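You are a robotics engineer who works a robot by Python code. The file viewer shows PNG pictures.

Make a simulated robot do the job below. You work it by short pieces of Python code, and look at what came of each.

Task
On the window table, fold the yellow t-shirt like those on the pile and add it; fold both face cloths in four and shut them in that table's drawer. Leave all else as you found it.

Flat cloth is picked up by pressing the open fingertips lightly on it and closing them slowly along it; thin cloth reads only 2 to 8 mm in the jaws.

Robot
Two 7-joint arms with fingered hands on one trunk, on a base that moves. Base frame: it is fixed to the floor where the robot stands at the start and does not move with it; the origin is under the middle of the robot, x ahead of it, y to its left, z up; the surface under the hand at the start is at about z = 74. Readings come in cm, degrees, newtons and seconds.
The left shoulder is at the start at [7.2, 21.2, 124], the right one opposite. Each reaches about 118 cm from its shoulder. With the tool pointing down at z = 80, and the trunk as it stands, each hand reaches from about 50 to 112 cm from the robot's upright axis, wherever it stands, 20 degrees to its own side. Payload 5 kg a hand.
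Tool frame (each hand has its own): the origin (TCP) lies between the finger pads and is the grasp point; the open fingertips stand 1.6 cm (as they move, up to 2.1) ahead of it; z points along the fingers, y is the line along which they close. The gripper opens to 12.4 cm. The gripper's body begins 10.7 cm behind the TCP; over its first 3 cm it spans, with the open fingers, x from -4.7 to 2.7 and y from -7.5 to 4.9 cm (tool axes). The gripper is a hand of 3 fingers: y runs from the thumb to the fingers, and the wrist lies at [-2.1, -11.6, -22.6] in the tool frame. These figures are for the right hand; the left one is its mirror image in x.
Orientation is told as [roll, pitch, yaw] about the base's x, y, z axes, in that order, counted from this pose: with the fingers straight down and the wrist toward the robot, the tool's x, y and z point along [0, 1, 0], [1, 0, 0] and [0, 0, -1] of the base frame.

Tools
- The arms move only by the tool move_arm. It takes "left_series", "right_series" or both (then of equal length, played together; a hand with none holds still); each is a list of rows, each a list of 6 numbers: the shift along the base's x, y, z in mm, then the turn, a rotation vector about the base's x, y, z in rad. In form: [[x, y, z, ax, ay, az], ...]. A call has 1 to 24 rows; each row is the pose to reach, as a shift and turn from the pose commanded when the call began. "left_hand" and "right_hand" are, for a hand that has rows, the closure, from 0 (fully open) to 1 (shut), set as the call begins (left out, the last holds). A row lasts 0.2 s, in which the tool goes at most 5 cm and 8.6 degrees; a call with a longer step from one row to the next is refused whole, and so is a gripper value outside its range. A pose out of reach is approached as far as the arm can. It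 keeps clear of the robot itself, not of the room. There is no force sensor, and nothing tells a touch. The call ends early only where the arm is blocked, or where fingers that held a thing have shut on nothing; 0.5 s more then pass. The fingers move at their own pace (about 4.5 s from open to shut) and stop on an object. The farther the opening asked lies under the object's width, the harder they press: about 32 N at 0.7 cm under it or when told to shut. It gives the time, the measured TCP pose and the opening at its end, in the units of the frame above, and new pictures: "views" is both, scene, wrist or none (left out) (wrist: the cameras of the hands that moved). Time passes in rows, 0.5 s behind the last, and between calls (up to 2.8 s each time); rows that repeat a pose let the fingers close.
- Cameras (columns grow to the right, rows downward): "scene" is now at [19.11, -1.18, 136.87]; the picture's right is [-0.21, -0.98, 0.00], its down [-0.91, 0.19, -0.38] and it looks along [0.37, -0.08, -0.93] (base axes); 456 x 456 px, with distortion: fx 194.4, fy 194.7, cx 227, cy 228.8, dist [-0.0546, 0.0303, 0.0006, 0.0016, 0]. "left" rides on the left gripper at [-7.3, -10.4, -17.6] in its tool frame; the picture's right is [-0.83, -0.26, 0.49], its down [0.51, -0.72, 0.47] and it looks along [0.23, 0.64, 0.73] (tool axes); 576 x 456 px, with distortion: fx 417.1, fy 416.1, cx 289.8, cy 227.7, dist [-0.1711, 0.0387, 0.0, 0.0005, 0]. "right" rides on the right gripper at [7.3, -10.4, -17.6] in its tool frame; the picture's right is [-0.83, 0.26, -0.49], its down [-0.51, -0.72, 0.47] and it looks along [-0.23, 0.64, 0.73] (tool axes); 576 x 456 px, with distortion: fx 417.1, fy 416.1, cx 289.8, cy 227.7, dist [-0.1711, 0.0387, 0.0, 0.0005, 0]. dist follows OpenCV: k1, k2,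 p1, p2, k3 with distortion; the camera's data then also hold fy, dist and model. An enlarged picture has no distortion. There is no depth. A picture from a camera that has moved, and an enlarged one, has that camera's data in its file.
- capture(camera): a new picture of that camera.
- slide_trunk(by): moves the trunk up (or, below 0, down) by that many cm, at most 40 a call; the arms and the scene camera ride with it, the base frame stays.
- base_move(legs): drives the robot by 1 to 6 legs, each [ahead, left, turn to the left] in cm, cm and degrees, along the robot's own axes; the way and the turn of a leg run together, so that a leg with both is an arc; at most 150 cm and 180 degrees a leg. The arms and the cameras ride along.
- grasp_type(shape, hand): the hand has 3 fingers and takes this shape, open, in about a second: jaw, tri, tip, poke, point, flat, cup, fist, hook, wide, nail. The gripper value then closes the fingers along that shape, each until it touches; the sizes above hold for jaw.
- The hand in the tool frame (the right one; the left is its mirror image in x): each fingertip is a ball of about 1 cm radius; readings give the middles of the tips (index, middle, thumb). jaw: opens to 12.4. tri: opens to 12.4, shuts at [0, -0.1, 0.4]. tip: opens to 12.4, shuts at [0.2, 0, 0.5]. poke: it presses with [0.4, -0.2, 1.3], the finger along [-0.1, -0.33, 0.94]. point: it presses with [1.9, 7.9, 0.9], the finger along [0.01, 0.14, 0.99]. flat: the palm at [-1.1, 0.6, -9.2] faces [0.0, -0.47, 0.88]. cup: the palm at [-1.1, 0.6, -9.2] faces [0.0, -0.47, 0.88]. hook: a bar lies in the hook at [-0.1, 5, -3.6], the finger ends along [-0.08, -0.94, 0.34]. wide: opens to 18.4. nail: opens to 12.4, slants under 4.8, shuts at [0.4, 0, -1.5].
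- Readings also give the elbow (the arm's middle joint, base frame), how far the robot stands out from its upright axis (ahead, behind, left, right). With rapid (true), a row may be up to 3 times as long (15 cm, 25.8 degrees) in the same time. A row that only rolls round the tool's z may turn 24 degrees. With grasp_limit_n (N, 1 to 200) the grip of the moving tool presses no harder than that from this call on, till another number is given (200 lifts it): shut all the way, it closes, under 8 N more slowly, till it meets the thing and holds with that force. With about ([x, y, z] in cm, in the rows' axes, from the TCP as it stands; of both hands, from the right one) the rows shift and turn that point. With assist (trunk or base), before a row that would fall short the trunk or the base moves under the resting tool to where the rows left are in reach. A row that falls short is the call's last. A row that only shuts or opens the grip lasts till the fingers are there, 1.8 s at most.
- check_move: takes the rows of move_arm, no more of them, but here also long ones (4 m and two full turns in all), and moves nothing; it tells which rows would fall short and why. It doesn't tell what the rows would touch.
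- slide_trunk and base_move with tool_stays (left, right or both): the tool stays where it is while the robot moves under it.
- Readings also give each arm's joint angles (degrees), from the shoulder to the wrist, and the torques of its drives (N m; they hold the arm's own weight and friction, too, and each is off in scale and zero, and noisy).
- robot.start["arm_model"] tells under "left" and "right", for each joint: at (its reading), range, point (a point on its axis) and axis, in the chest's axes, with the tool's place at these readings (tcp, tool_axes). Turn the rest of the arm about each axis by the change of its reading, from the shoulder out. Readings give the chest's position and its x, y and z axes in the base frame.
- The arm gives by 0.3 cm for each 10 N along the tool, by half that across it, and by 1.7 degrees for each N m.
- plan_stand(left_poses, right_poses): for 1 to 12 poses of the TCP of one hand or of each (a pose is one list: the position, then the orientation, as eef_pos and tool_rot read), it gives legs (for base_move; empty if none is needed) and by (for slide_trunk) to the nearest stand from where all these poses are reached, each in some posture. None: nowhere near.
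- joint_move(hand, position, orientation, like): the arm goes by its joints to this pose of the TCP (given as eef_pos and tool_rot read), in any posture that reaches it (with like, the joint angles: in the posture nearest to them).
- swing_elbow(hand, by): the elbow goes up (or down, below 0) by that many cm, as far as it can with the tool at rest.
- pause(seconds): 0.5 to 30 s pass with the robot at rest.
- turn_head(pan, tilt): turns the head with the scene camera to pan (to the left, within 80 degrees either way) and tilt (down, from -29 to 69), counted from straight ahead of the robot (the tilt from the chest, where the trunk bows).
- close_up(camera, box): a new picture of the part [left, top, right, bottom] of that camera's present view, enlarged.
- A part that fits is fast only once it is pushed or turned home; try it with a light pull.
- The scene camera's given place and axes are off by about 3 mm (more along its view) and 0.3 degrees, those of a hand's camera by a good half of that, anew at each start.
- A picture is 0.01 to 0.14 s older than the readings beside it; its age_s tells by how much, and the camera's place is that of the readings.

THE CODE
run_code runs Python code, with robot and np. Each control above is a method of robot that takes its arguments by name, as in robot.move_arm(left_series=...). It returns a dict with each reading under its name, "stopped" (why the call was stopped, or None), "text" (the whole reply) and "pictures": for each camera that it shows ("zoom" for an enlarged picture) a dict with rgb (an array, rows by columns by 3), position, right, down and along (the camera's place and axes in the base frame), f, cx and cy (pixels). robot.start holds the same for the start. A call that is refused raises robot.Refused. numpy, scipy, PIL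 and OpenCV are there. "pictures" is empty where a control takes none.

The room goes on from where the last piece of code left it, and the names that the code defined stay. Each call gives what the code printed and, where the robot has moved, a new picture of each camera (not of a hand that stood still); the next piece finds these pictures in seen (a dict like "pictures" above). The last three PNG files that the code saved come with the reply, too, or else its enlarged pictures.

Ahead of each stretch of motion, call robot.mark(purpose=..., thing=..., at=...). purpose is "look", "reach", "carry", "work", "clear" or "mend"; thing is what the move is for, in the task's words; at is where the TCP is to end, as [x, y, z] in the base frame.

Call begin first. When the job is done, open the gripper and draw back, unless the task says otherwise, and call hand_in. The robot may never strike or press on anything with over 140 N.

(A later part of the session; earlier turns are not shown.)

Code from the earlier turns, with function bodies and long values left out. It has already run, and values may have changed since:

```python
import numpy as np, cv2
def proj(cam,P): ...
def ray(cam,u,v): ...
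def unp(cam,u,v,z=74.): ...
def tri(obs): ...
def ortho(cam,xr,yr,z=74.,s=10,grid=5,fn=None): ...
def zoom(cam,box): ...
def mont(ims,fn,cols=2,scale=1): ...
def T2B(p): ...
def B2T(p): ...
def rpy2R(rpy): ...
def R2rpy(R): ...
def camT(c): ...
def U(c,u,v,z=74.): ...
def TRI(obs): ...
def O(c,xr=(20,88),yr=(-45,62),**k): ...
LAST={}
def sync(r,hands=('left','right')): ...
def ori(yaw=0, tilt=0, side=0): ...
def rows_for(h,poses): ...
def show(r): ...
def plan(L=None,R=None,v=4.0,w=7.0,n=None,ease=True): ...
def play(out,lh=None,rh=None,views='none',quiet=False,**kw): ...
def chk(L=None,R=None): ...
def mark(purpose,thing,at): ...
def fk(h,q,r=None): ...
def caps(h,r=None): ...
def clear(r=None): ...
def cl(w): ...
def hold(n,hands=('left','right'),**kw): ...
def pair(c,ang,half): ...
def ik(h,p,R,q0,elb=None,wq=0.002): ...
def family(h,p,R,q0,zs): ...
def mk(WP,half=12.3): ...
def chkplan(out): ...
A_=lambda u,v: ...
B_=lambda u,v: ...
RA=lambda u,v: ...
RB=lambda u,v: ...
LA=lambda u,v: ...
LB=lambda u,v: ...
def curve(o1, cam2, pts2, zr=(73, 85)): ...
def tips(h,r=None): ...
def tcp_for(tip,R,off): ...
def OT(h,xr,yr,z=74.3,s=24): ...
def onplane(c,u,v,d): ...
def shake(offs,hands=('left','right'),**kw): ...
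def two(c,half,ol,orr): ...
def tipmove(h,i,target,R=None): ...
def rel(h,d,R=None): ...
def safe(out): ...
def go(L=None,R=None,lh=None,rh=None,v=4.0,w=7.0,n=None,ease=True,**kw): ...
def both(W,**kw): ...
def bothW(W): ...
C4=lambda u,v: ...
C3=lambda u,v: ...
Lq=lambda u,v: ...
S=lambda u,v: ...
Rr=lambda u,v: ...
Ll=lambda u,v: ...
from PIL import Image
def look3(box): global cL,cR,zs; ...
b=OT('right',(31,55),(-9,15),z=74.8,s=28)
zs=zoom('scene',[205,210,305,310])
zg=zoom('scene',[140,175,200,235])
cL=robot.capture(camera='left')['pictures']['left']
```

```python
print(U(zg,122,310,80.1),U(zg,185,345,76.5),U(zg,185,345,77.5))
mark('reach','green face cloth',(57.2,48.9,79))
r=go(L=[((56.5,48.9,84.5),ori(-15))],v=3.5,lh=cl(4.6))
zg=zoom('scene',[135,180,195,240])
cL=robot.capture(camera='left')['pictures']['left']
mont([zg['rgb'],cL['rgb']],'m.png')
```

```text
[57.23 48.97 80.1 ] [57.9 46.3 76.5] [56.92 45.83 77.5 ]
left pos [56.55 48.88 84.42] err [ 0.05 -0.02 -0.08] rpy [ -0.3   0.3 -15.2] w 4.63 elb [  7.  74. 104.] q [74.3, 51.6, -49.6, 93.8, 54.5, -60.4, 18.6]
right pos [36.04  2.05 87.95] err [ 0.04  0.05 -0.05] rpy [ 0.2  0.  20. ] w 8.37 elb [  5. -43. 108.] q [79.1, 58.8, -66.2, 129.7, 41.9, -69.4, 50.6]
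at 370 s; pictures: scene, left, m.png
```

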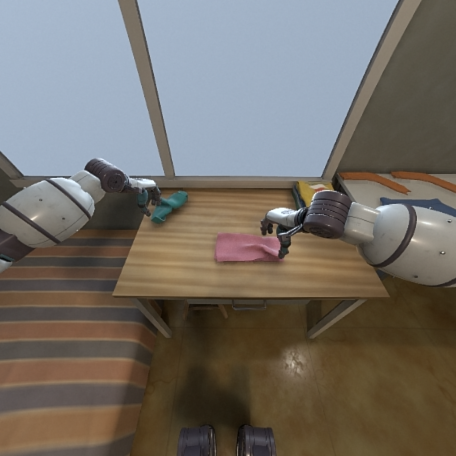

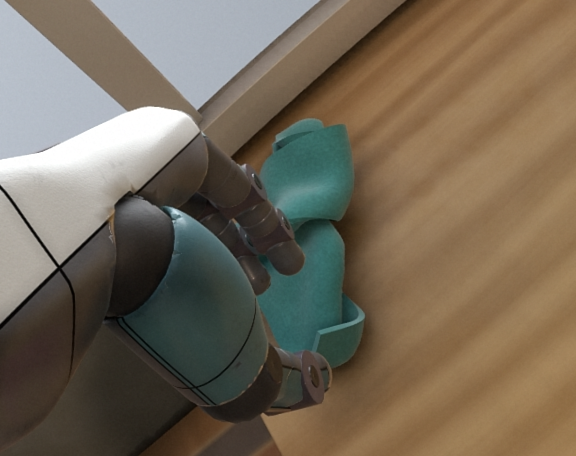

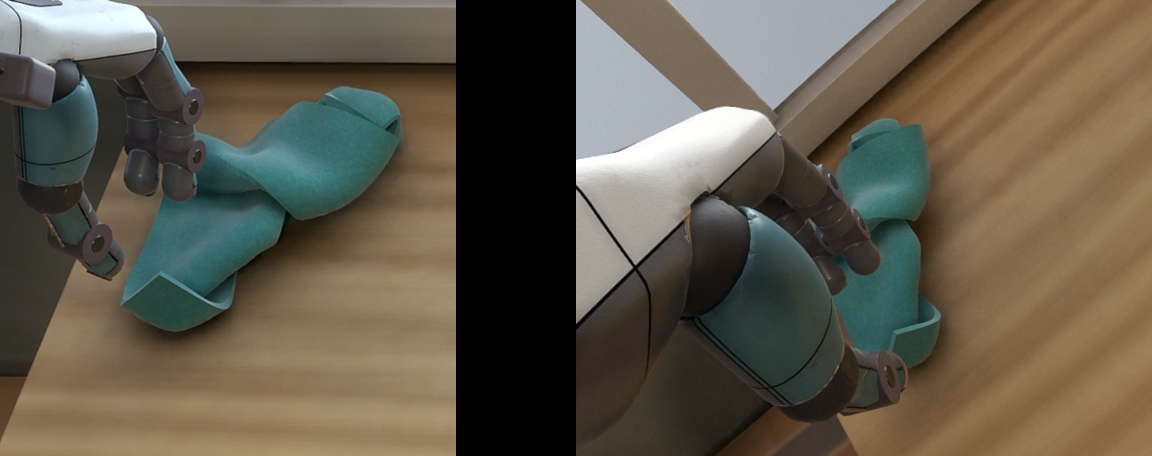

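```python
z1=zoom('left',[280,280,390,380]); z2=zoom('scene',[148,208,172,232])
mont([z1['rgb'],z2['rgb']],'m.png')
print(TRI([(cL,319,331),(zg,161,273)]))
print(TRI([(cL,364,318),(zg,222,310)]))
print(tips('left'))
```

```text
(array([57.05, 48.9 , 80.22]), array([0.05, 0.05]))
(array([57.81, 46.54, 76.26]), array([0.16, 0.16]))
[[59.47 47.13 83.93]
 [60.16 49.58 83.91]
 [53.22 49.76 84.19]]
at 370 s; pictures: m.png
```

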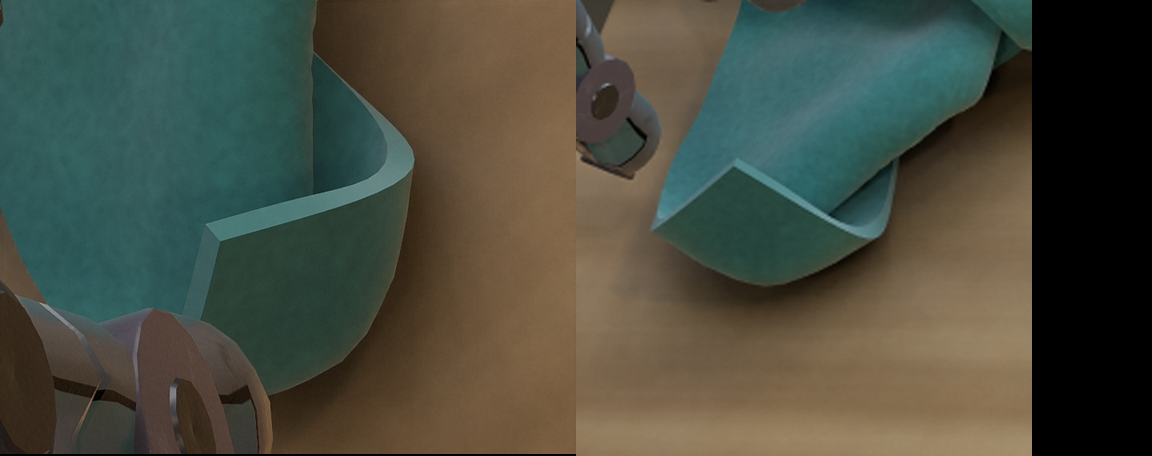

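```python
r=go(L=[((57.0,49.1,81.8),ori(-6)),((57.0,49.1,79.0),ori(-5))],v=1.5,lh=cl(3.0))
print(tips('left'))
a=zoom('left',[220,220,400,400])['rgb']; a2=zoom('scene',[145,203,175,233])['rgb']
r=hold(7,hands=('left',),lh=1.0)
print(tips('left'))
b=zoom('left',[220,220,400,400])['rgb']; b2=zoom('scene',[145,203,175,233])['rgb']
mont([a,a2,b,b2],'m.png')
```

```text
left pos [57.09 49.2  78.88] err [ 0.09  0.1  -0.12] rpy [ 0.  0. -5.] w 3.07 elb [  6.  73. 101.] q [70.4, 48.9, -49.7, 92.0, 43.4, -59.8, 31.1]
right pos [36.04  2.04 87.94] err [ 0.04  0.04 -0.06] rpy [ 0.2  0.  20. ] w 8.37 elb [  5. -43. 108.] q [79.1, 58.8, -66.2, 129.7, 41.9, -69.4, 50.6]
[[59.5  48.18 78.3 ]
 [59.75 50.64 78.37]
 [54.65 49.48 78.47]]
left pos [57.1  49.19 78.92] err [ 0.1   0.09 -0.08] rpy [ 0.  0. -5.] w 0.0 elb [  6.  73. 101.] q [70.4, 49.0, -49.7, 92.1, 43.4, -59.8, 31.1]
right pos [36.03  2.05 87.94] err [ 0.03  0.05 -0.06] rpy [ 0.2  0.  20. ] w 8.37 elb [  5. -43. 108.] q [79.1, 58.8, -66.2, 129.7, 41.9, -69.4, 50.6]
[[57.01 48.23 78.6 ]
 [57.14 50.89 78.6 ]
 [56.48 49.58 78.6 ]]
at 375 s; pictures: scene, left, m.png
```

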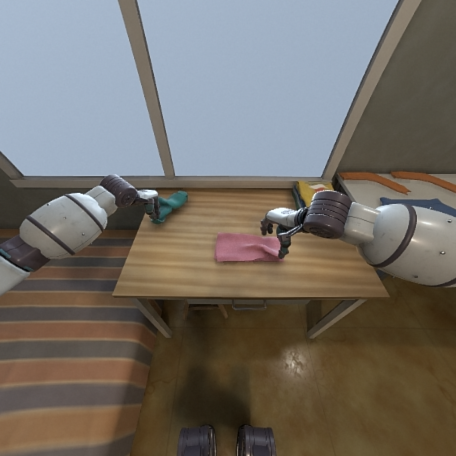

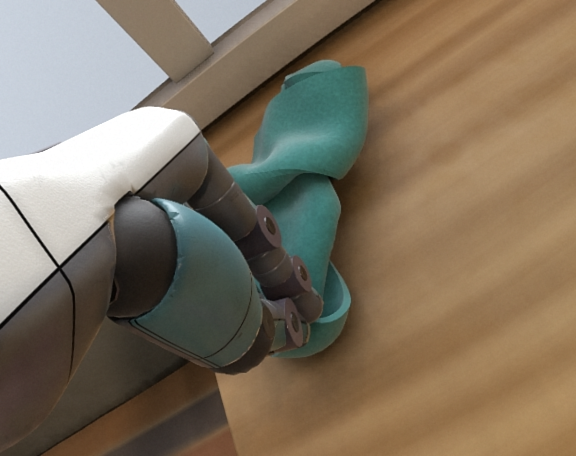

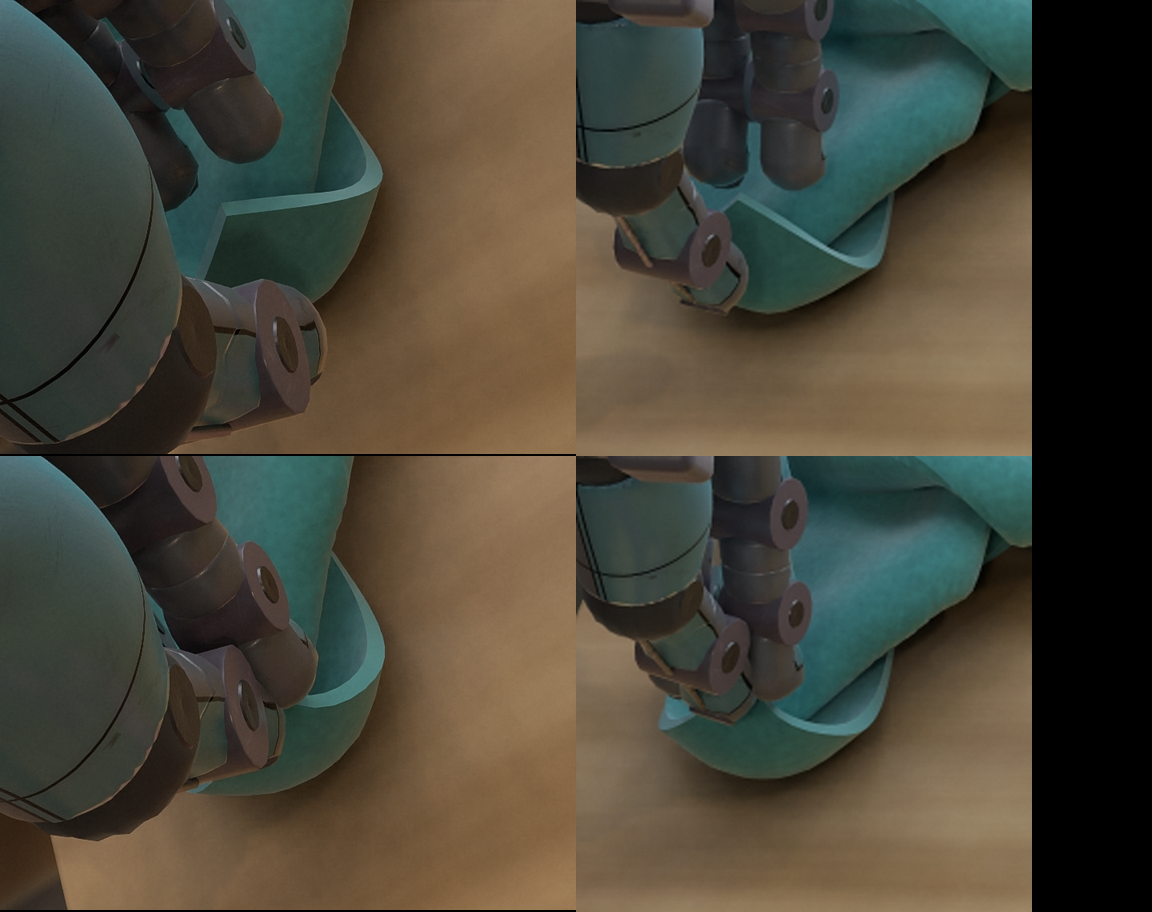

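```python
mark('work','green face cloth',(52,40,114))
W=[((57.0,48,86),ori(-8,5)),((56,44,101),ori(-18,22)),((52,40,114),ori(-25,40))]
o=plan(L=W); chkplan(o)
r=go(L=W,v=3.5)
zg=zoom('scene',[110,120,230,240])
cL=robot.capture(camera='left')['pictures']['left']
mont([zg['rgb'],cL['rgb']],'m.png')
```

```text
12 every row is in reach
left pos [ 52.02  40.08 113.94] err [ 0.02  0.08 -0.06] rpy [  0.  -39.8 -25.1] w 0.0 elb [  1.  80. 109.] q [71.6, 62.2, -35.1, 121.0, 45.1, -40.0, 32.6]
right pos [36.03  2.04 87.94] err [ 0.03  0.04 -0.06] rpy [ 0.3  0.  20. ] w 8.37 elb [  5. -43. 108.] q [79.1, 58.8, -66.1, 129.7, 41.9, -69.4, 50.6]
at 378 s; pictures: scene, left, m.png
```

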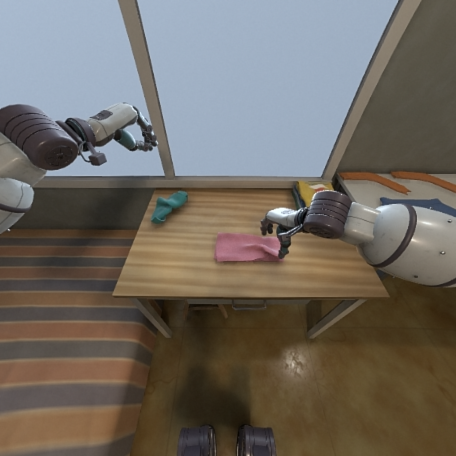

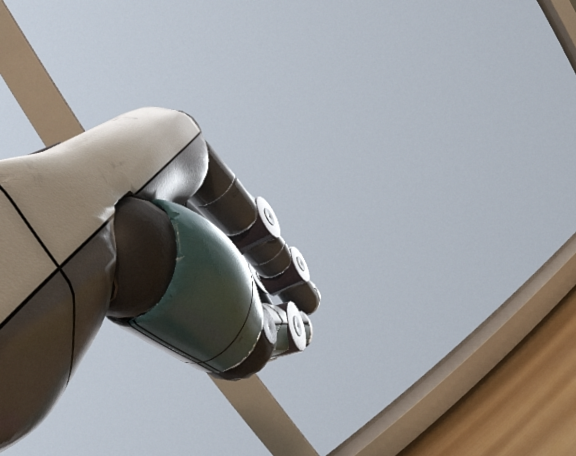

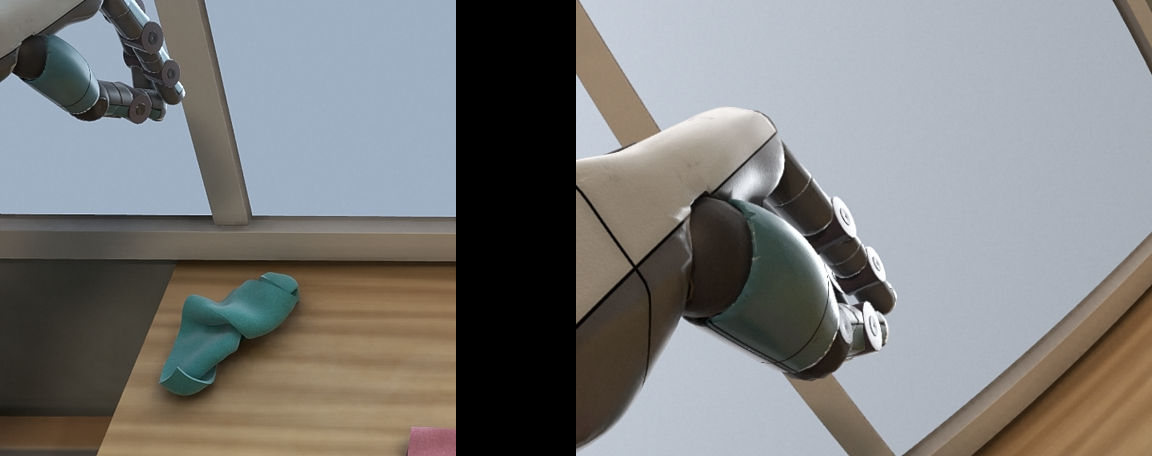

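```python
z2=zoom('scene',[148,208,172,232]); z3=zoom('scene',[145,185,195,235])
mont([z2['rgb'],z3['rgb']],'m.png',scale=1.5)
```

```text
at 378 s; pictures: m.png
```

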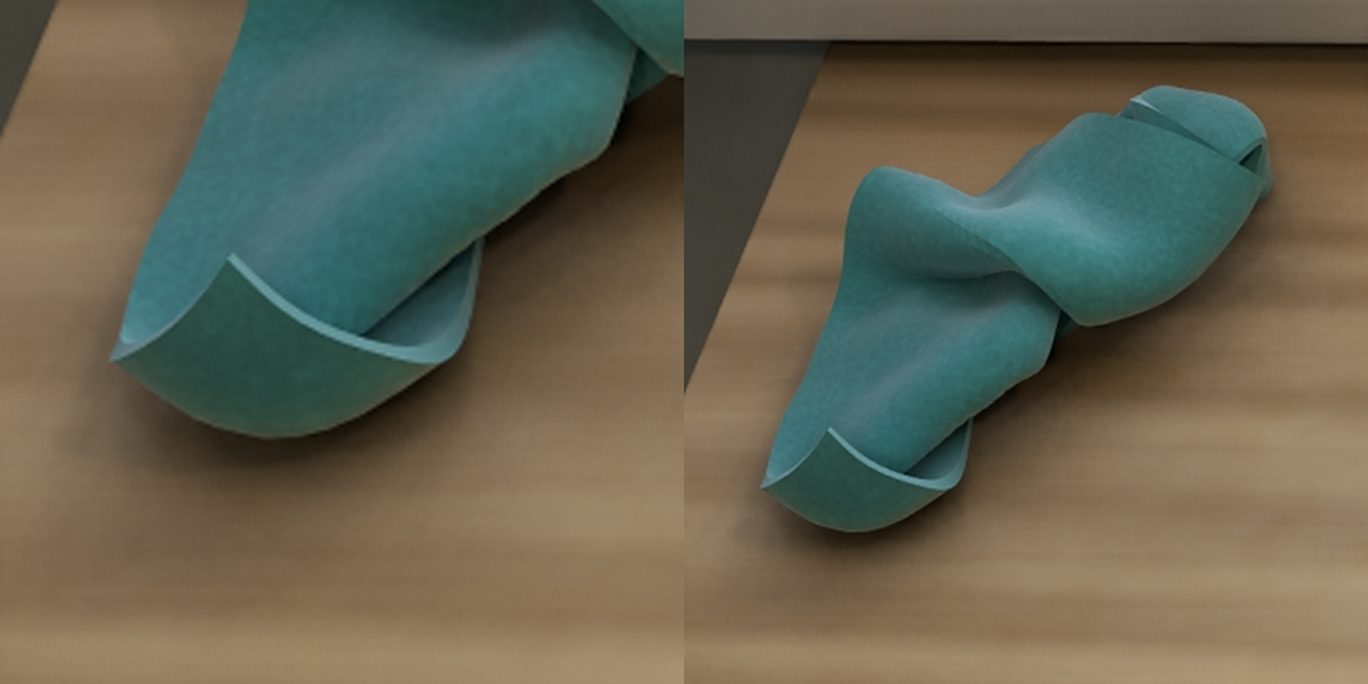

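```python
for z in (79,79.5,80): print(U(z2,154,170,z))
for z in (74.3,74.8,75.3): print('belly',U(z2,182,291,z))
mark('mend','green face cloth',(56.8,49,82.5))
r=go(L=[((55,46,98),ori(-15,18)),((56.6,49.0,83.0),ori(-5))],v=4.5,lh=cl(2.6))
z1=zoom('left',[240,250,400,390]); z2=zoom('scene',[146,205,174,233])
mont([z1['rgb'],z2['rgb']],'m.png')
```

```text
[58.06 49.66 79.  ]
[57.55 49.39 79.5 ]
[57.04 49.12 80.  ]
belly [57.79 50.07 74.3 ]
belly [57.32 49.82 74.8 ]
belly [56.85 49.56 75.3 ]
left pos [56.6  49.04 82.93] err [-0.    0.04 -0.07] rpy [-0.   0.2 -5.2] w 2.72 elb [  7.  74. 103.] q [72.7, 50.5, -49.3, 95.1, 45.6, -63.2, 31.5]
right pos [36.02  2.05 87.96] err [ 0.02  0.05 -0.04] rpy [ 0.2  0.  20. ] w 8.37 elb [  5. -43. 108.] q [79.2, 58.8, -66.1, 129.8, 42.0, -69.5, 50.6]
at 381 s; pictures: scene, left, m.png
```

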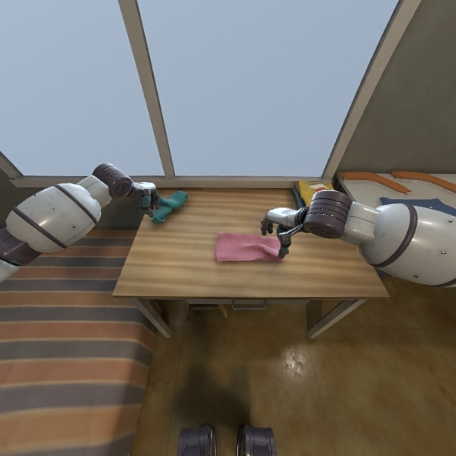

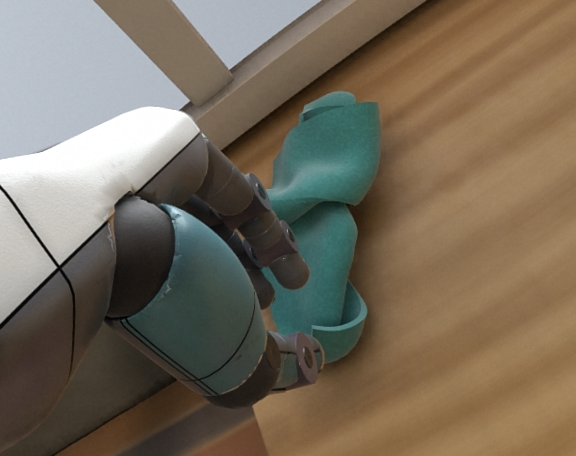

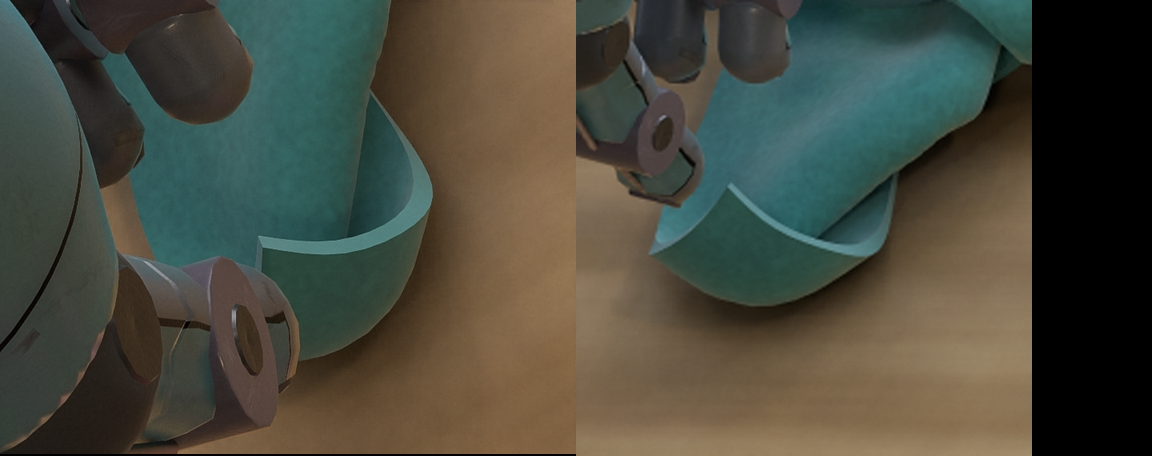

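```python
p=TRI([(z1,259,237),(z2,154,184)]); print(p)
print(TRI([(z1,432,190),(z2,305,250)]))
```

```text
(array([56.86, 49.02, 80.17]), array([0.01, 0.01]))
(array([57.85, 46.19, 76.4 ]), array([0.26, 0.26]))
at 381 s; pictures: none, as the robot has not moved
```

```python
mark('mend','green face cloth',(56.5,49.1,77.6))
r=go(L=[((56.5,49.1,77.6),ori(-5))],v=1.8)
print(tips('left'))
a=zoom('left',[220,220,400,400])['rgb']; a2=zoom('scene',[145,203,175,233])['rgb']
r=go(L=[((56.8,49.1,77.6),ori(-5))],n=6,lh=1.0)
print(tips('left'))
b=zoom('left',[220,220,400,400])['rgb']; b2=zoom('scene',[145,203,175,233])['rgb']
mont([a,a2,b,b2],'m.png')
```

```text
left pos [56.53 49.18 77.51] err [ 0.03  0.08 -0.09] rpy [-0.   0.2 -5.2] w 2.72 elb [  6.  73. 101.] q [69.4, 49.1, -49.9, 92.1, 42.9, -58.8, 31.2]
right pos [36.04  2.04 87.95] err [ 0.04  0.04 -0.05] rpy [ 0.2  0.  20. ] w 8.37 elb [  5. -43. 108.] q [79.2, 58.8, -66.1, 129.8, 42.0, -69.5, 50.6]
[[58.64 48.06 76.91]
 [58.89 50.51 76.98]
 [54.16 49.43 77.21]]
left pos [56.85 49.16 77.55] err [ 0.05  0.06 -0.05] rpy [-0.   0.1 -5.2] w 0.0 elb [  6.  73. 101.] q [69.6, 48.8, -49.9, 91.7, 43.0, -58.8, 30.9]
right pos [36.03  2.04 87.94] err [ 0.03  0.04 -0.06] rpy [ 0.2  0.  20. ] w 8.37 elb [  5. -43. 108.] q [79.2, 58.8, -66.1, 129.8, 42.0, -69.5, 50.6]
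[[57.13 48.34 77.08]
 [57.23 50.8  77.04]
 [55.43 49.43 77.08]]
at 385 s; pictures: scene, left, m.png
```

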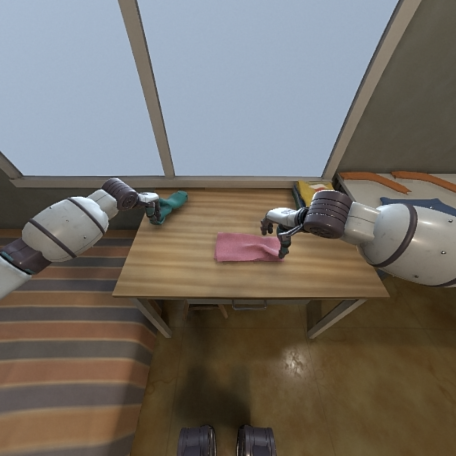

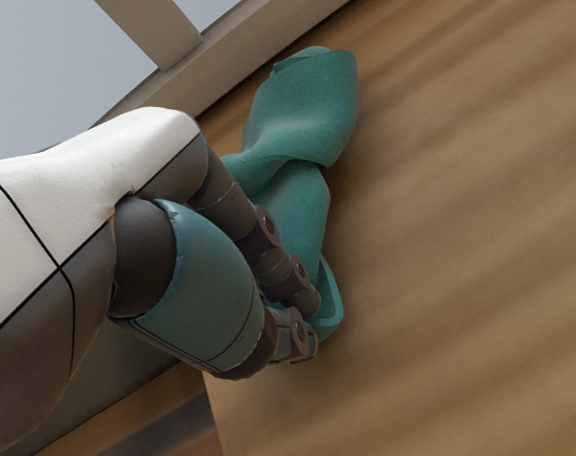

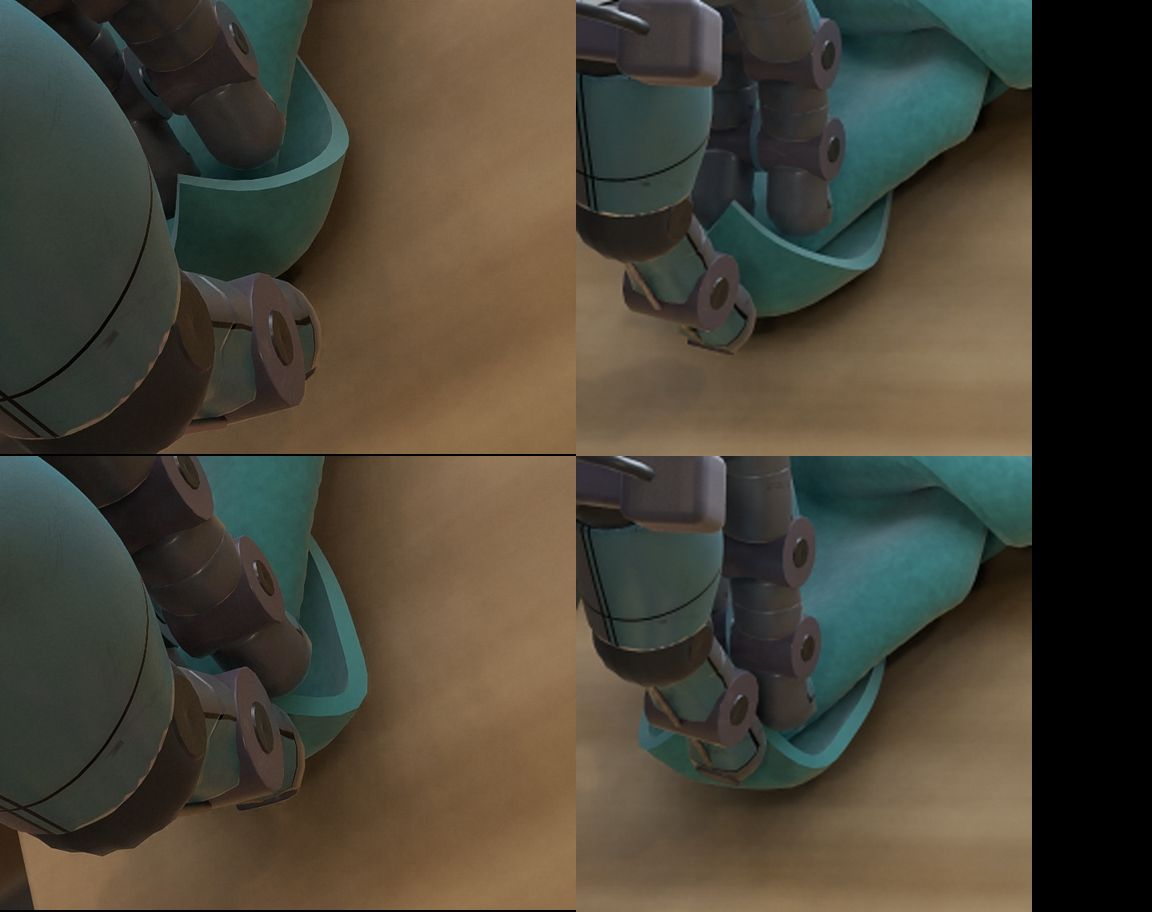

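```python
mark('work','green face cloth',(52,40,114))
r=go(L=[((57.0,48,86),ori(-8,5))],v=2.0)
print(tips('left'))
zg=zoom('scene',[130,170,200,240])
cL=robot.capture(camera='left')['pictures']['left']
mont([zg['rgb'],cL['rgb']],'m.png')
```

```text
left pos [57.02 48.09 85.97] err [ 0.02  0.09 -0.03] rpy [ 0.  -4.9 -8.1] w 0.0 elb [  6.  74. 103.] q [72.2, 51.8, -47.8, 98.4, 44.8, -60.1, 30.6]
right pos [36.03  2.05 87.94] err [ 0.03  0.05 -0.06] rpy [ 0.2  0.  20. ] w 8.37 elb [  5. -43. 108.] q [79.3, 58.8, -66.1, 129.8, 42.0, -69.5, 50.6]
[[57.29 47.26 85.53]
 [57.52 49.75 85.59]
 [55.66 48.43 85.38]]
at 387 s; pictures: scene, left, m.png
```

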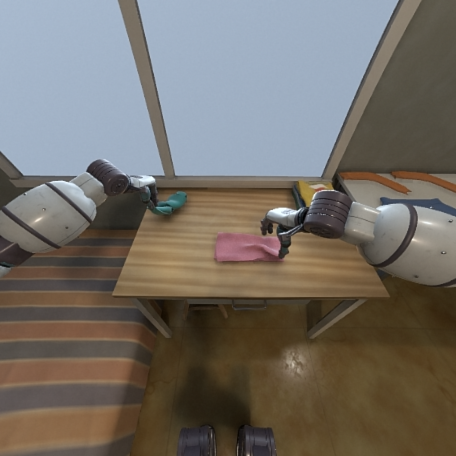

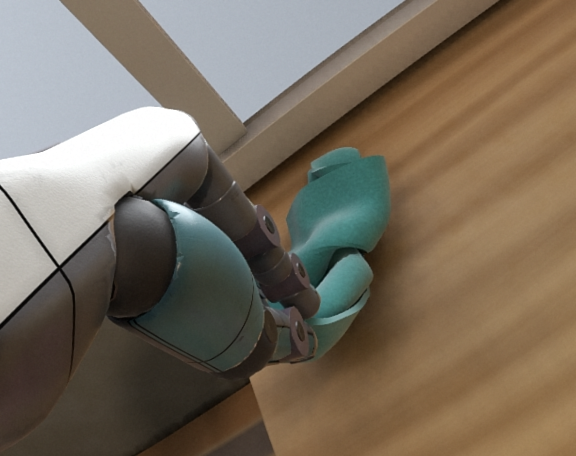

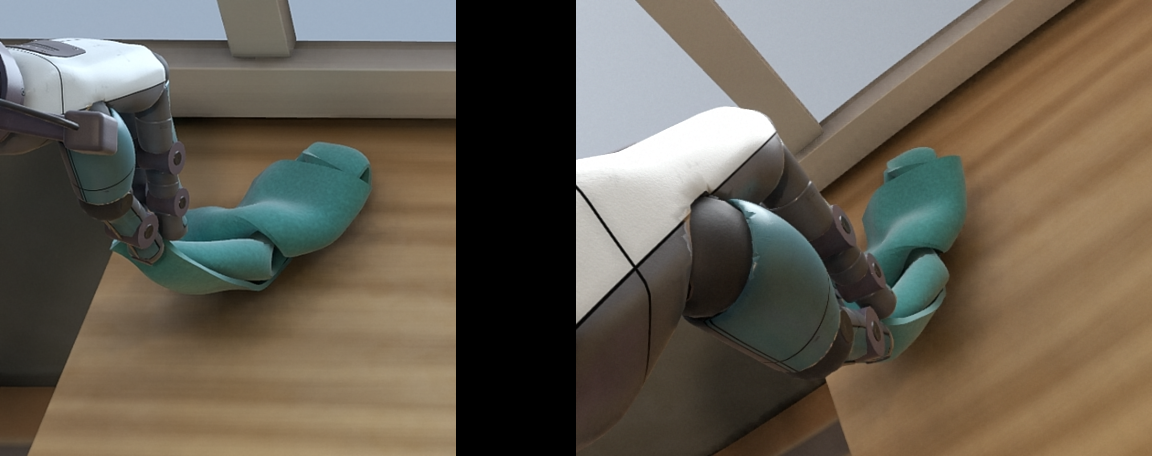

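```python
W=[((57,44,101),ori(-16,16)),((52,40,114),ori(-25,30))]
r=go(L=W,v=3.0)
print(tips('left'))
zg=zoom('scene',[110,120,230,240])
cL=robot.capture(camera='left')['pictures']['left']
mont([zg['rgb'],cL['rgb']],'m.png')
```

```text
left pos [ 52.07  40.07 113.89] err [ 0.07  0.07 -0.11] rpy [ -0.2 -29.8 -24.7] w 0.0 elb [  4.  79. 110.] q [78.8, 59.8, -37.7, 118.4, 54.6, -52.2, 27.0]
right pos [36.04  2.04 87.94] err [ 0.04  0.04 -0.06] rpy [ 0.3  0.  20. ] w 8.37 elb [  5. -43. 108.] q [79.2, 58.8, -66.1, 129.8, 41.9, -69.4, 50.6]
[[ 52.08  39.07 113.55]
 [ 53.14  41.45 113.65]
 [ 51.33  40.78 112.77]]
at 390 s; pictures: scene, left, m.png
```

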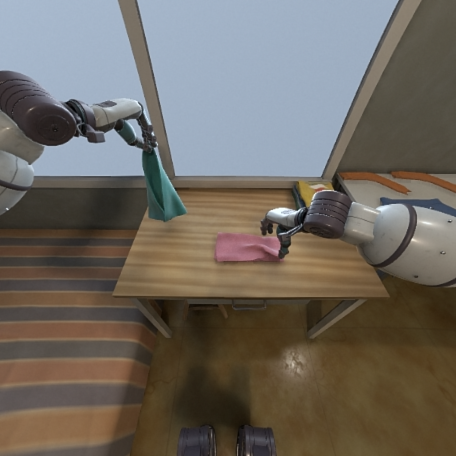

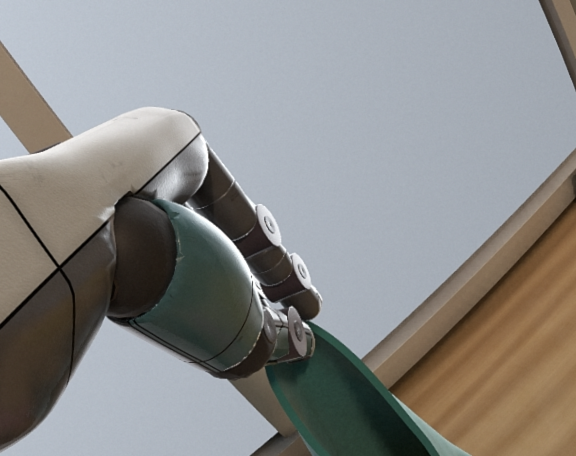

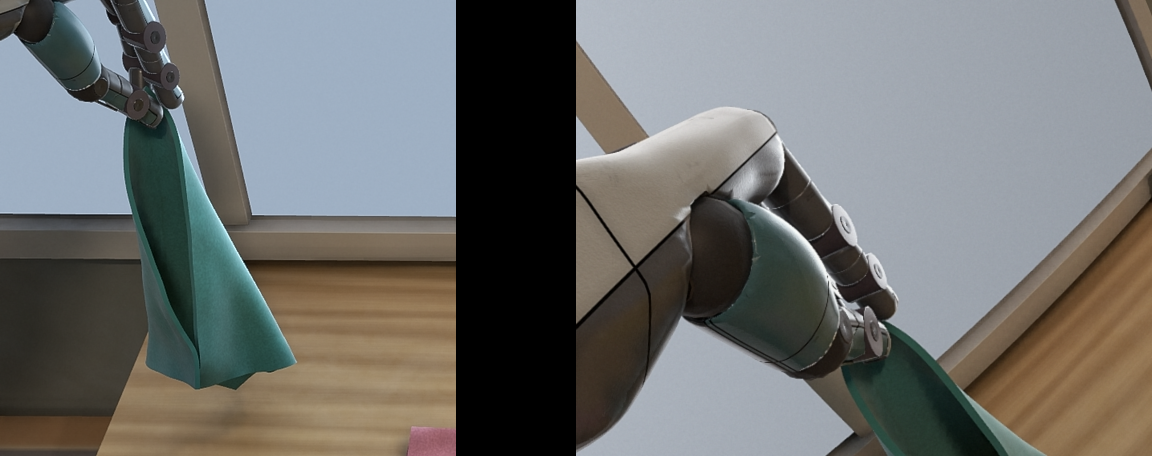

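```python
z2=zoom('scene',[140,185,190,235]); z3=zoom('scene',[152,205,176,229])
mont([z2['rgb'],z3['rgb']],'m.png',scale=1.5)
P0=np.array([51.8,40.4,113.0])
for z in (86,87,88,89,90,91): 
    p=U(zg,200,388,z); q=U(zg,296,363,z); s=U(zg,147,366,z); print(z,p,np.linalg.norm(p-P0).round(1),q,np.linalg.norm(q-P0).round(1),s,np.linalg.norm(s-P0).round(1))
for z in (77,78,79,80): p=U(zg,236,389,z); print(p,np.linalg.norm(p-P0))
```

```text
86 [47.74 42.76 86.  ] 27.4 [51.51 33.4  86.  ] 27.9 [50.95 49.15 86.  ] 28.4
87 [46.78 42.28 87.  ] 26.5 [50.47 33.09 87.  ] 27.0 [49.93 48.55 87.  ] 27.3
88 [45.82 41.8  88.  ] 25.7 [49.44 32.79 88.  ] 26.2 [48.9  47.95 88.  ] 26.3
89 [44.85 41.32 89.  ] 25.0 [48.4  32.48 89.  ] 25.5 [47.88 47.35 89.  ] 25.3
90 [43.89 40.84 90.  ] 24.3 [47.37 32.18 90.  ] 24.8 [46.85 46.75 90.  ] 24.4
91 [42.92 40.36 91.  ] 23.7 [46.33 31.88 91.  ] 24.2 [45.83 46.15 91.  ] 23.5
[56.28 42.71 77.  ] 36.35079122999301
[55.32 42.3  78.  ] 35.22737363587324
[54.36 41.89 79.  ] 34.12830496559185
[53.39 41.48 80.  ] 33.05601401675056
at 393 s; pictures: m.png
```

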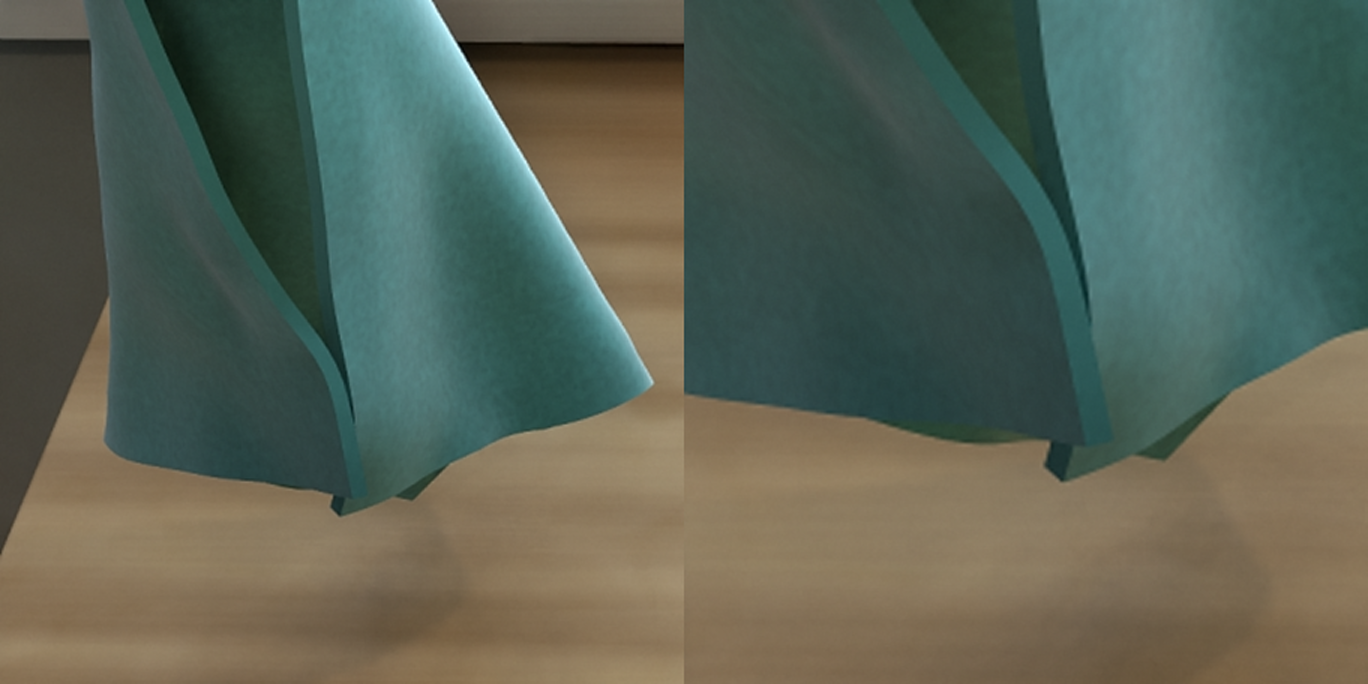

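```python
W=[((32,41,112.5),ori(-25,20)),((40,41,107),ori(-25,20)),((52,41,96),ori(-22,10)),((63,41,85),ori(-20,0))]
o=plan(L=W); chkplan(o)
print(LAST.keys())
print(LAST['text'][:3000])
```

```text
21 every row is in reach
dict_keys(['stopped', 'text', 'time_s', 'left_eef_pos', 'left_tool_rot', 'left_gripper_width', 'left_shape', 'left_fingertips', 'left_joint angles', 'left_joint torques', 'left_elbow', 'right_eef_pos', 'right_tool_rot', 'right_gripper_width', 'right_shape', 'right_fingertips', 'right_joint angles', 'right_joint torques', 'right_elbow', 'trunk travel left (down, up)', 'robot x, y, heading', 'stands out', 'chest position', 'chest axes', 'head pan, tilt', 'pictures', "left joints allow a turn about the tool's z of", "right joints allow a turn about the tool's z of", 'left hand out of reach, approached as far as the arm can', 'right hand out of reach, approached as far as the arm can', 'stopped in row 11 (right hand)'])
time_s: 389.9
left_eef_pos: [62.49, 20.28, 113.89]
left_tool_rot: [-0.2, -29.8, -44.3]
left_gripper_width: 0.0
left_shape: jaw
left_fingertips: [[-0.9, 0.21, 0.51], [1.71, 0.23, 0.4], [0.34, -1.39, 0.49]]
left_joint angles: [78.8, 59.8, -37.7, 118.4, 54.6, -52.2, 27.0]
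left_joint torques: [35.59, 12.44, 20.75, 2.2, -0.4, 1.82, 0.11]
left_elbow: [30.01, 72.81, 110.2]
right_eef_pos: [34.64, -10.17, 87.94]
right_tool_rot: [0.3, 0.0, 0.4]
right_gripper_width: 8.37
right_shape: jaw
right_fingertips: [[0.9, 5.22, 0.56], [-1.48, 5.11, 0.43], [-0.06, -5.18, 0.39]]
right_joint angles: [79.2, 58.8, -66.1, 129.8, 41.9, -69.4, 50.6]
right_joint torques: [27.58, 11.14, 14.9, 5.96, -0.91, 0.85, 0.07]
right_elbow: [-9.6, -42.4, 108.19]
left joints allow a turn about the tool's z of: [200.0, -130.0]
trunk travel left (down, up): [-43.5, 12.9]
robot x, y, heading: [-17.89, 24.36, -19.0]
stands out: [82.0, 26.0, 71.0, 69.0]
chest position: [-12.74, 22.67, 124.96]
chest axes: [[0.8407, -0.2931, -0.4554], [0.3292, 0.9443, 0.0], [0.43, -0.1499, 0.8903]]
head pan, tilt: [0.0, 48.0]
at 394 s; pictures: scene
```

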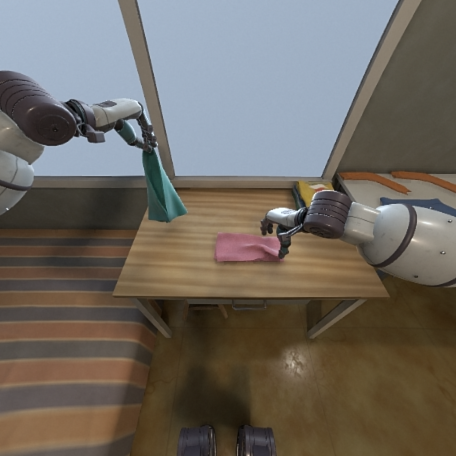

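```python
mark('work','green face cloth',(60,41,88))
W=[((31,41,112.5),ori(-25,20)),((39,41,107),ori(-25,20)),((51,41,96),ori(-22,10)),((59,41,88.5),ori(-20,3))]
r=go(L=W,v=3.0)
print(tips('left'))
zg=zoom('scene',[120,175,230,285])
cL=robot.capture(camera='left')['pictures']['left']
mont([zg['rgb'],cL['rgb']],'m.png',scale=1.3)
```

```text
left pos [59.06 41.07 88.45] err [ 0.06  0.07 -0.05] rpy [ -0.2  -3.2 -19.9] w 0.0 elb [ 11.  71. 103.] q [77.6, 45.5, -49.5, 94.4, 52.2, -62.4, 18.2]
right pos [36.04  2.06 87.95] err [ 0.04  0.06 -0.05] rpy [ 0.2  0.  20. ] w 8.37 elb [  5. -43. 108.] q [79.0, 58.7, -66.2, 129.7, 41.8, -69.3, 50.6]
[[58.98 40.14 87.96]
 [59.88 42.59 88.06]
 [57.9  41.85 87.88]]
at 399 s; pictures: scene, left, m.png
```

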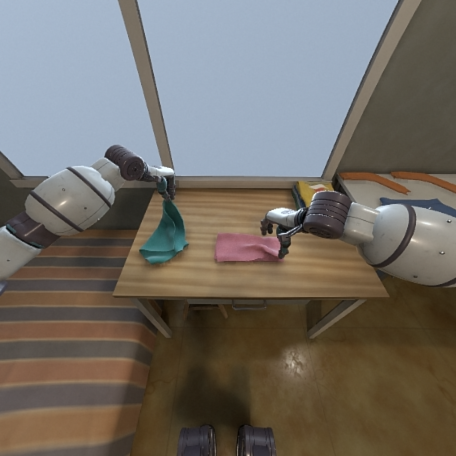

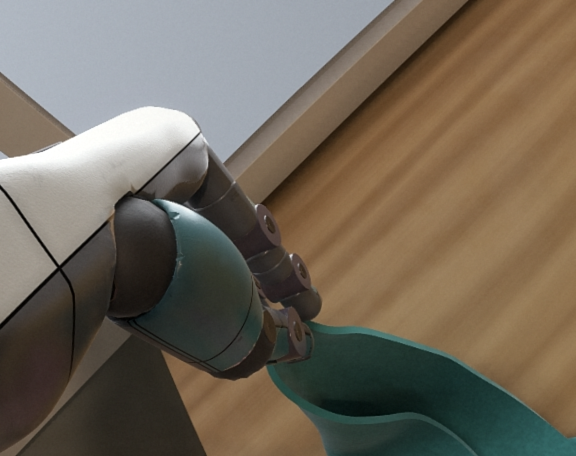

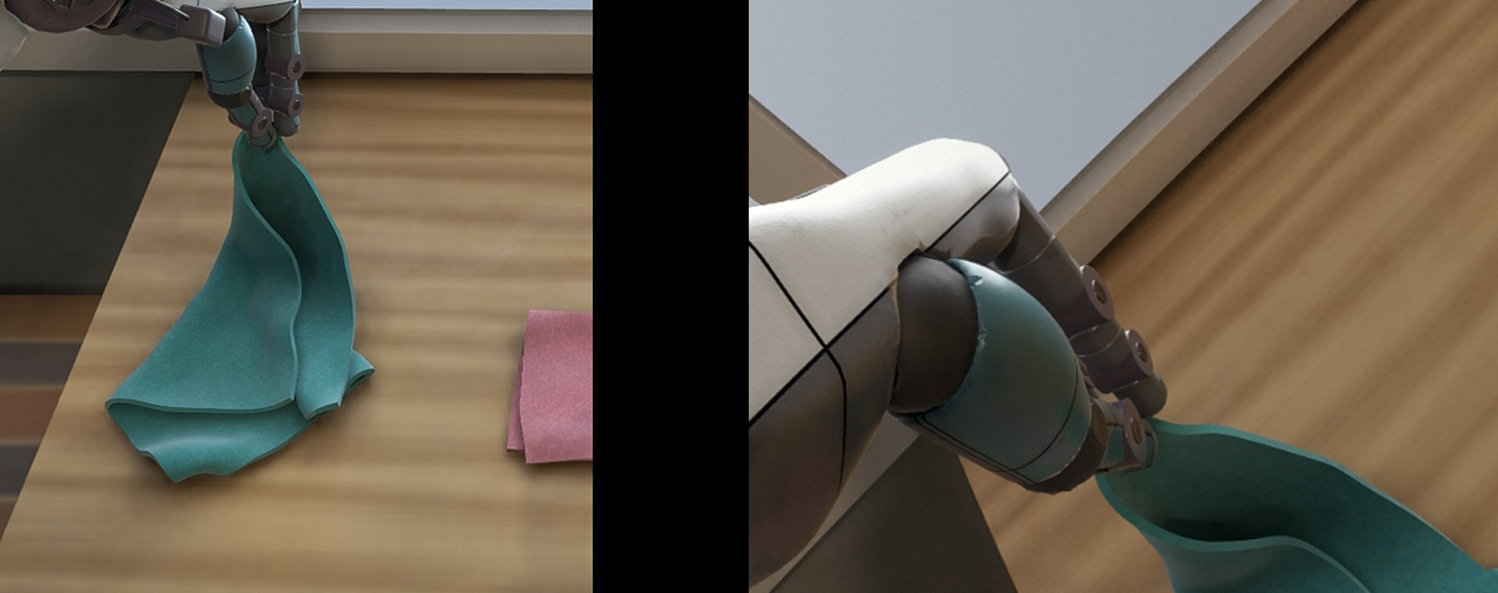

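```python
z2=zoom('scene',[165,232,197,264]); z3=zoom('scene',[135,215,195,275])
mont([z2['rgb'],z3['rgb']],'m.png',scale=1.5)
O(z3,xr=(28,62),yr=(26,56),z=75.5,s=22,fn='a.png');
```

```text
at 399 s; pictures: m.png, a.png
```

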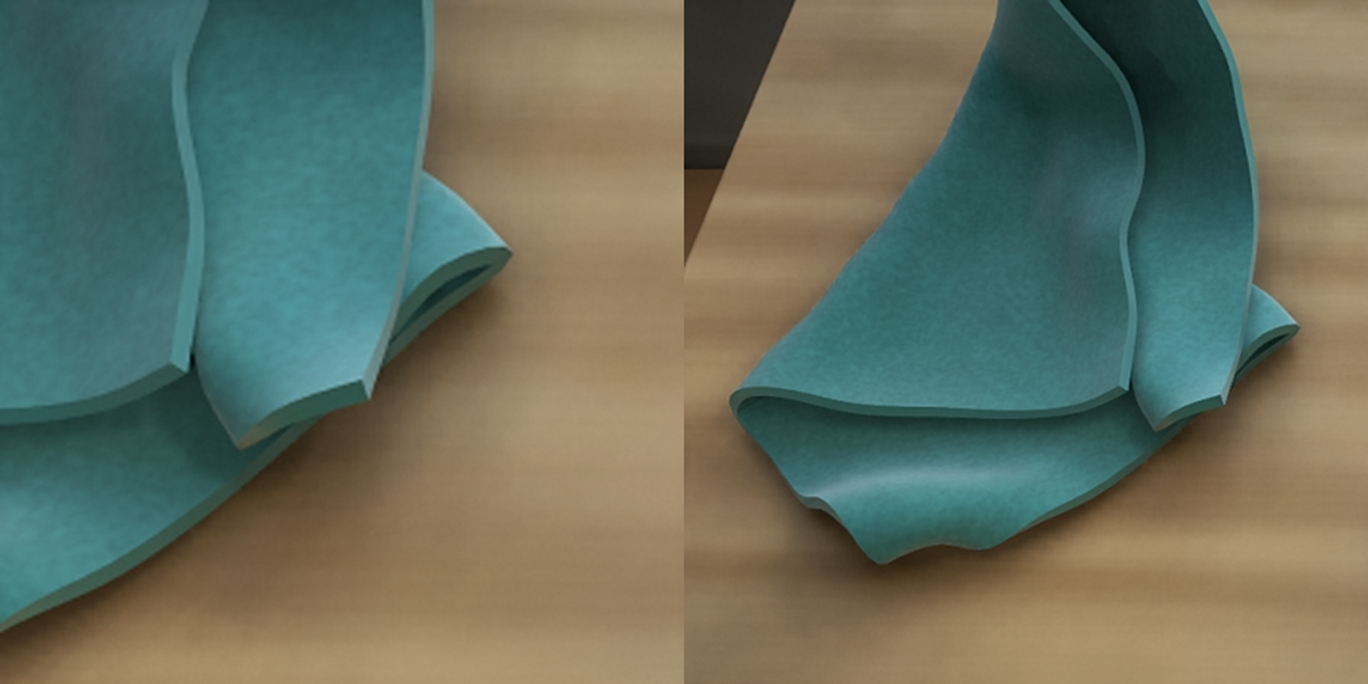

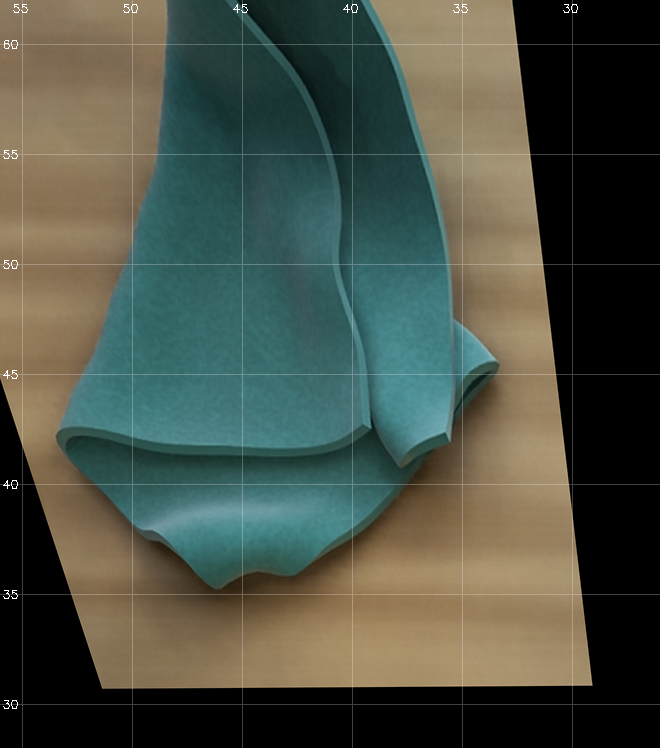

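```python
mark('reach','green face cloth',(41.5,35.5,77.5))
W=[((40,28,84),ori(75,30))]
o=plan(R=W); chkplan(o)
r=go(R=W,v=3.5,rh=cl(3.5))
print(clear())
cR=robot.capture(camera='right')['pictures']['right']
z2=zoom('scene',[165,232,197,264])
mont([cR['rgb'],z2['rgb']],'m.png',scale=1.3)
```

```text
11 every row is in reach
left pos [59.09 41.05 88.45] err [ 0.09  0.05 -0.05] rpy [ -0.2  -2.8 -19.9] w 0.0 elb [ 11.  71. 103.] q [77.9, 45.4, -49.5, 94.2, 52.5, -62.9, 18.1]
right pos [40.04 28.07 84.01] err [0.04 0.07 0.01] rpy [ -0.1 -30.1  74.9] w 3.46 elb [ 17. -32. 106.] q [89.8, 40.2, -88.1, 105.8, 91.2, -15.3, -27.9]
[(13.7, 'cam', 'hand'), (15.2, 'cam', 'fing')]
at 401 s; pictures: scene, right, m.png
```

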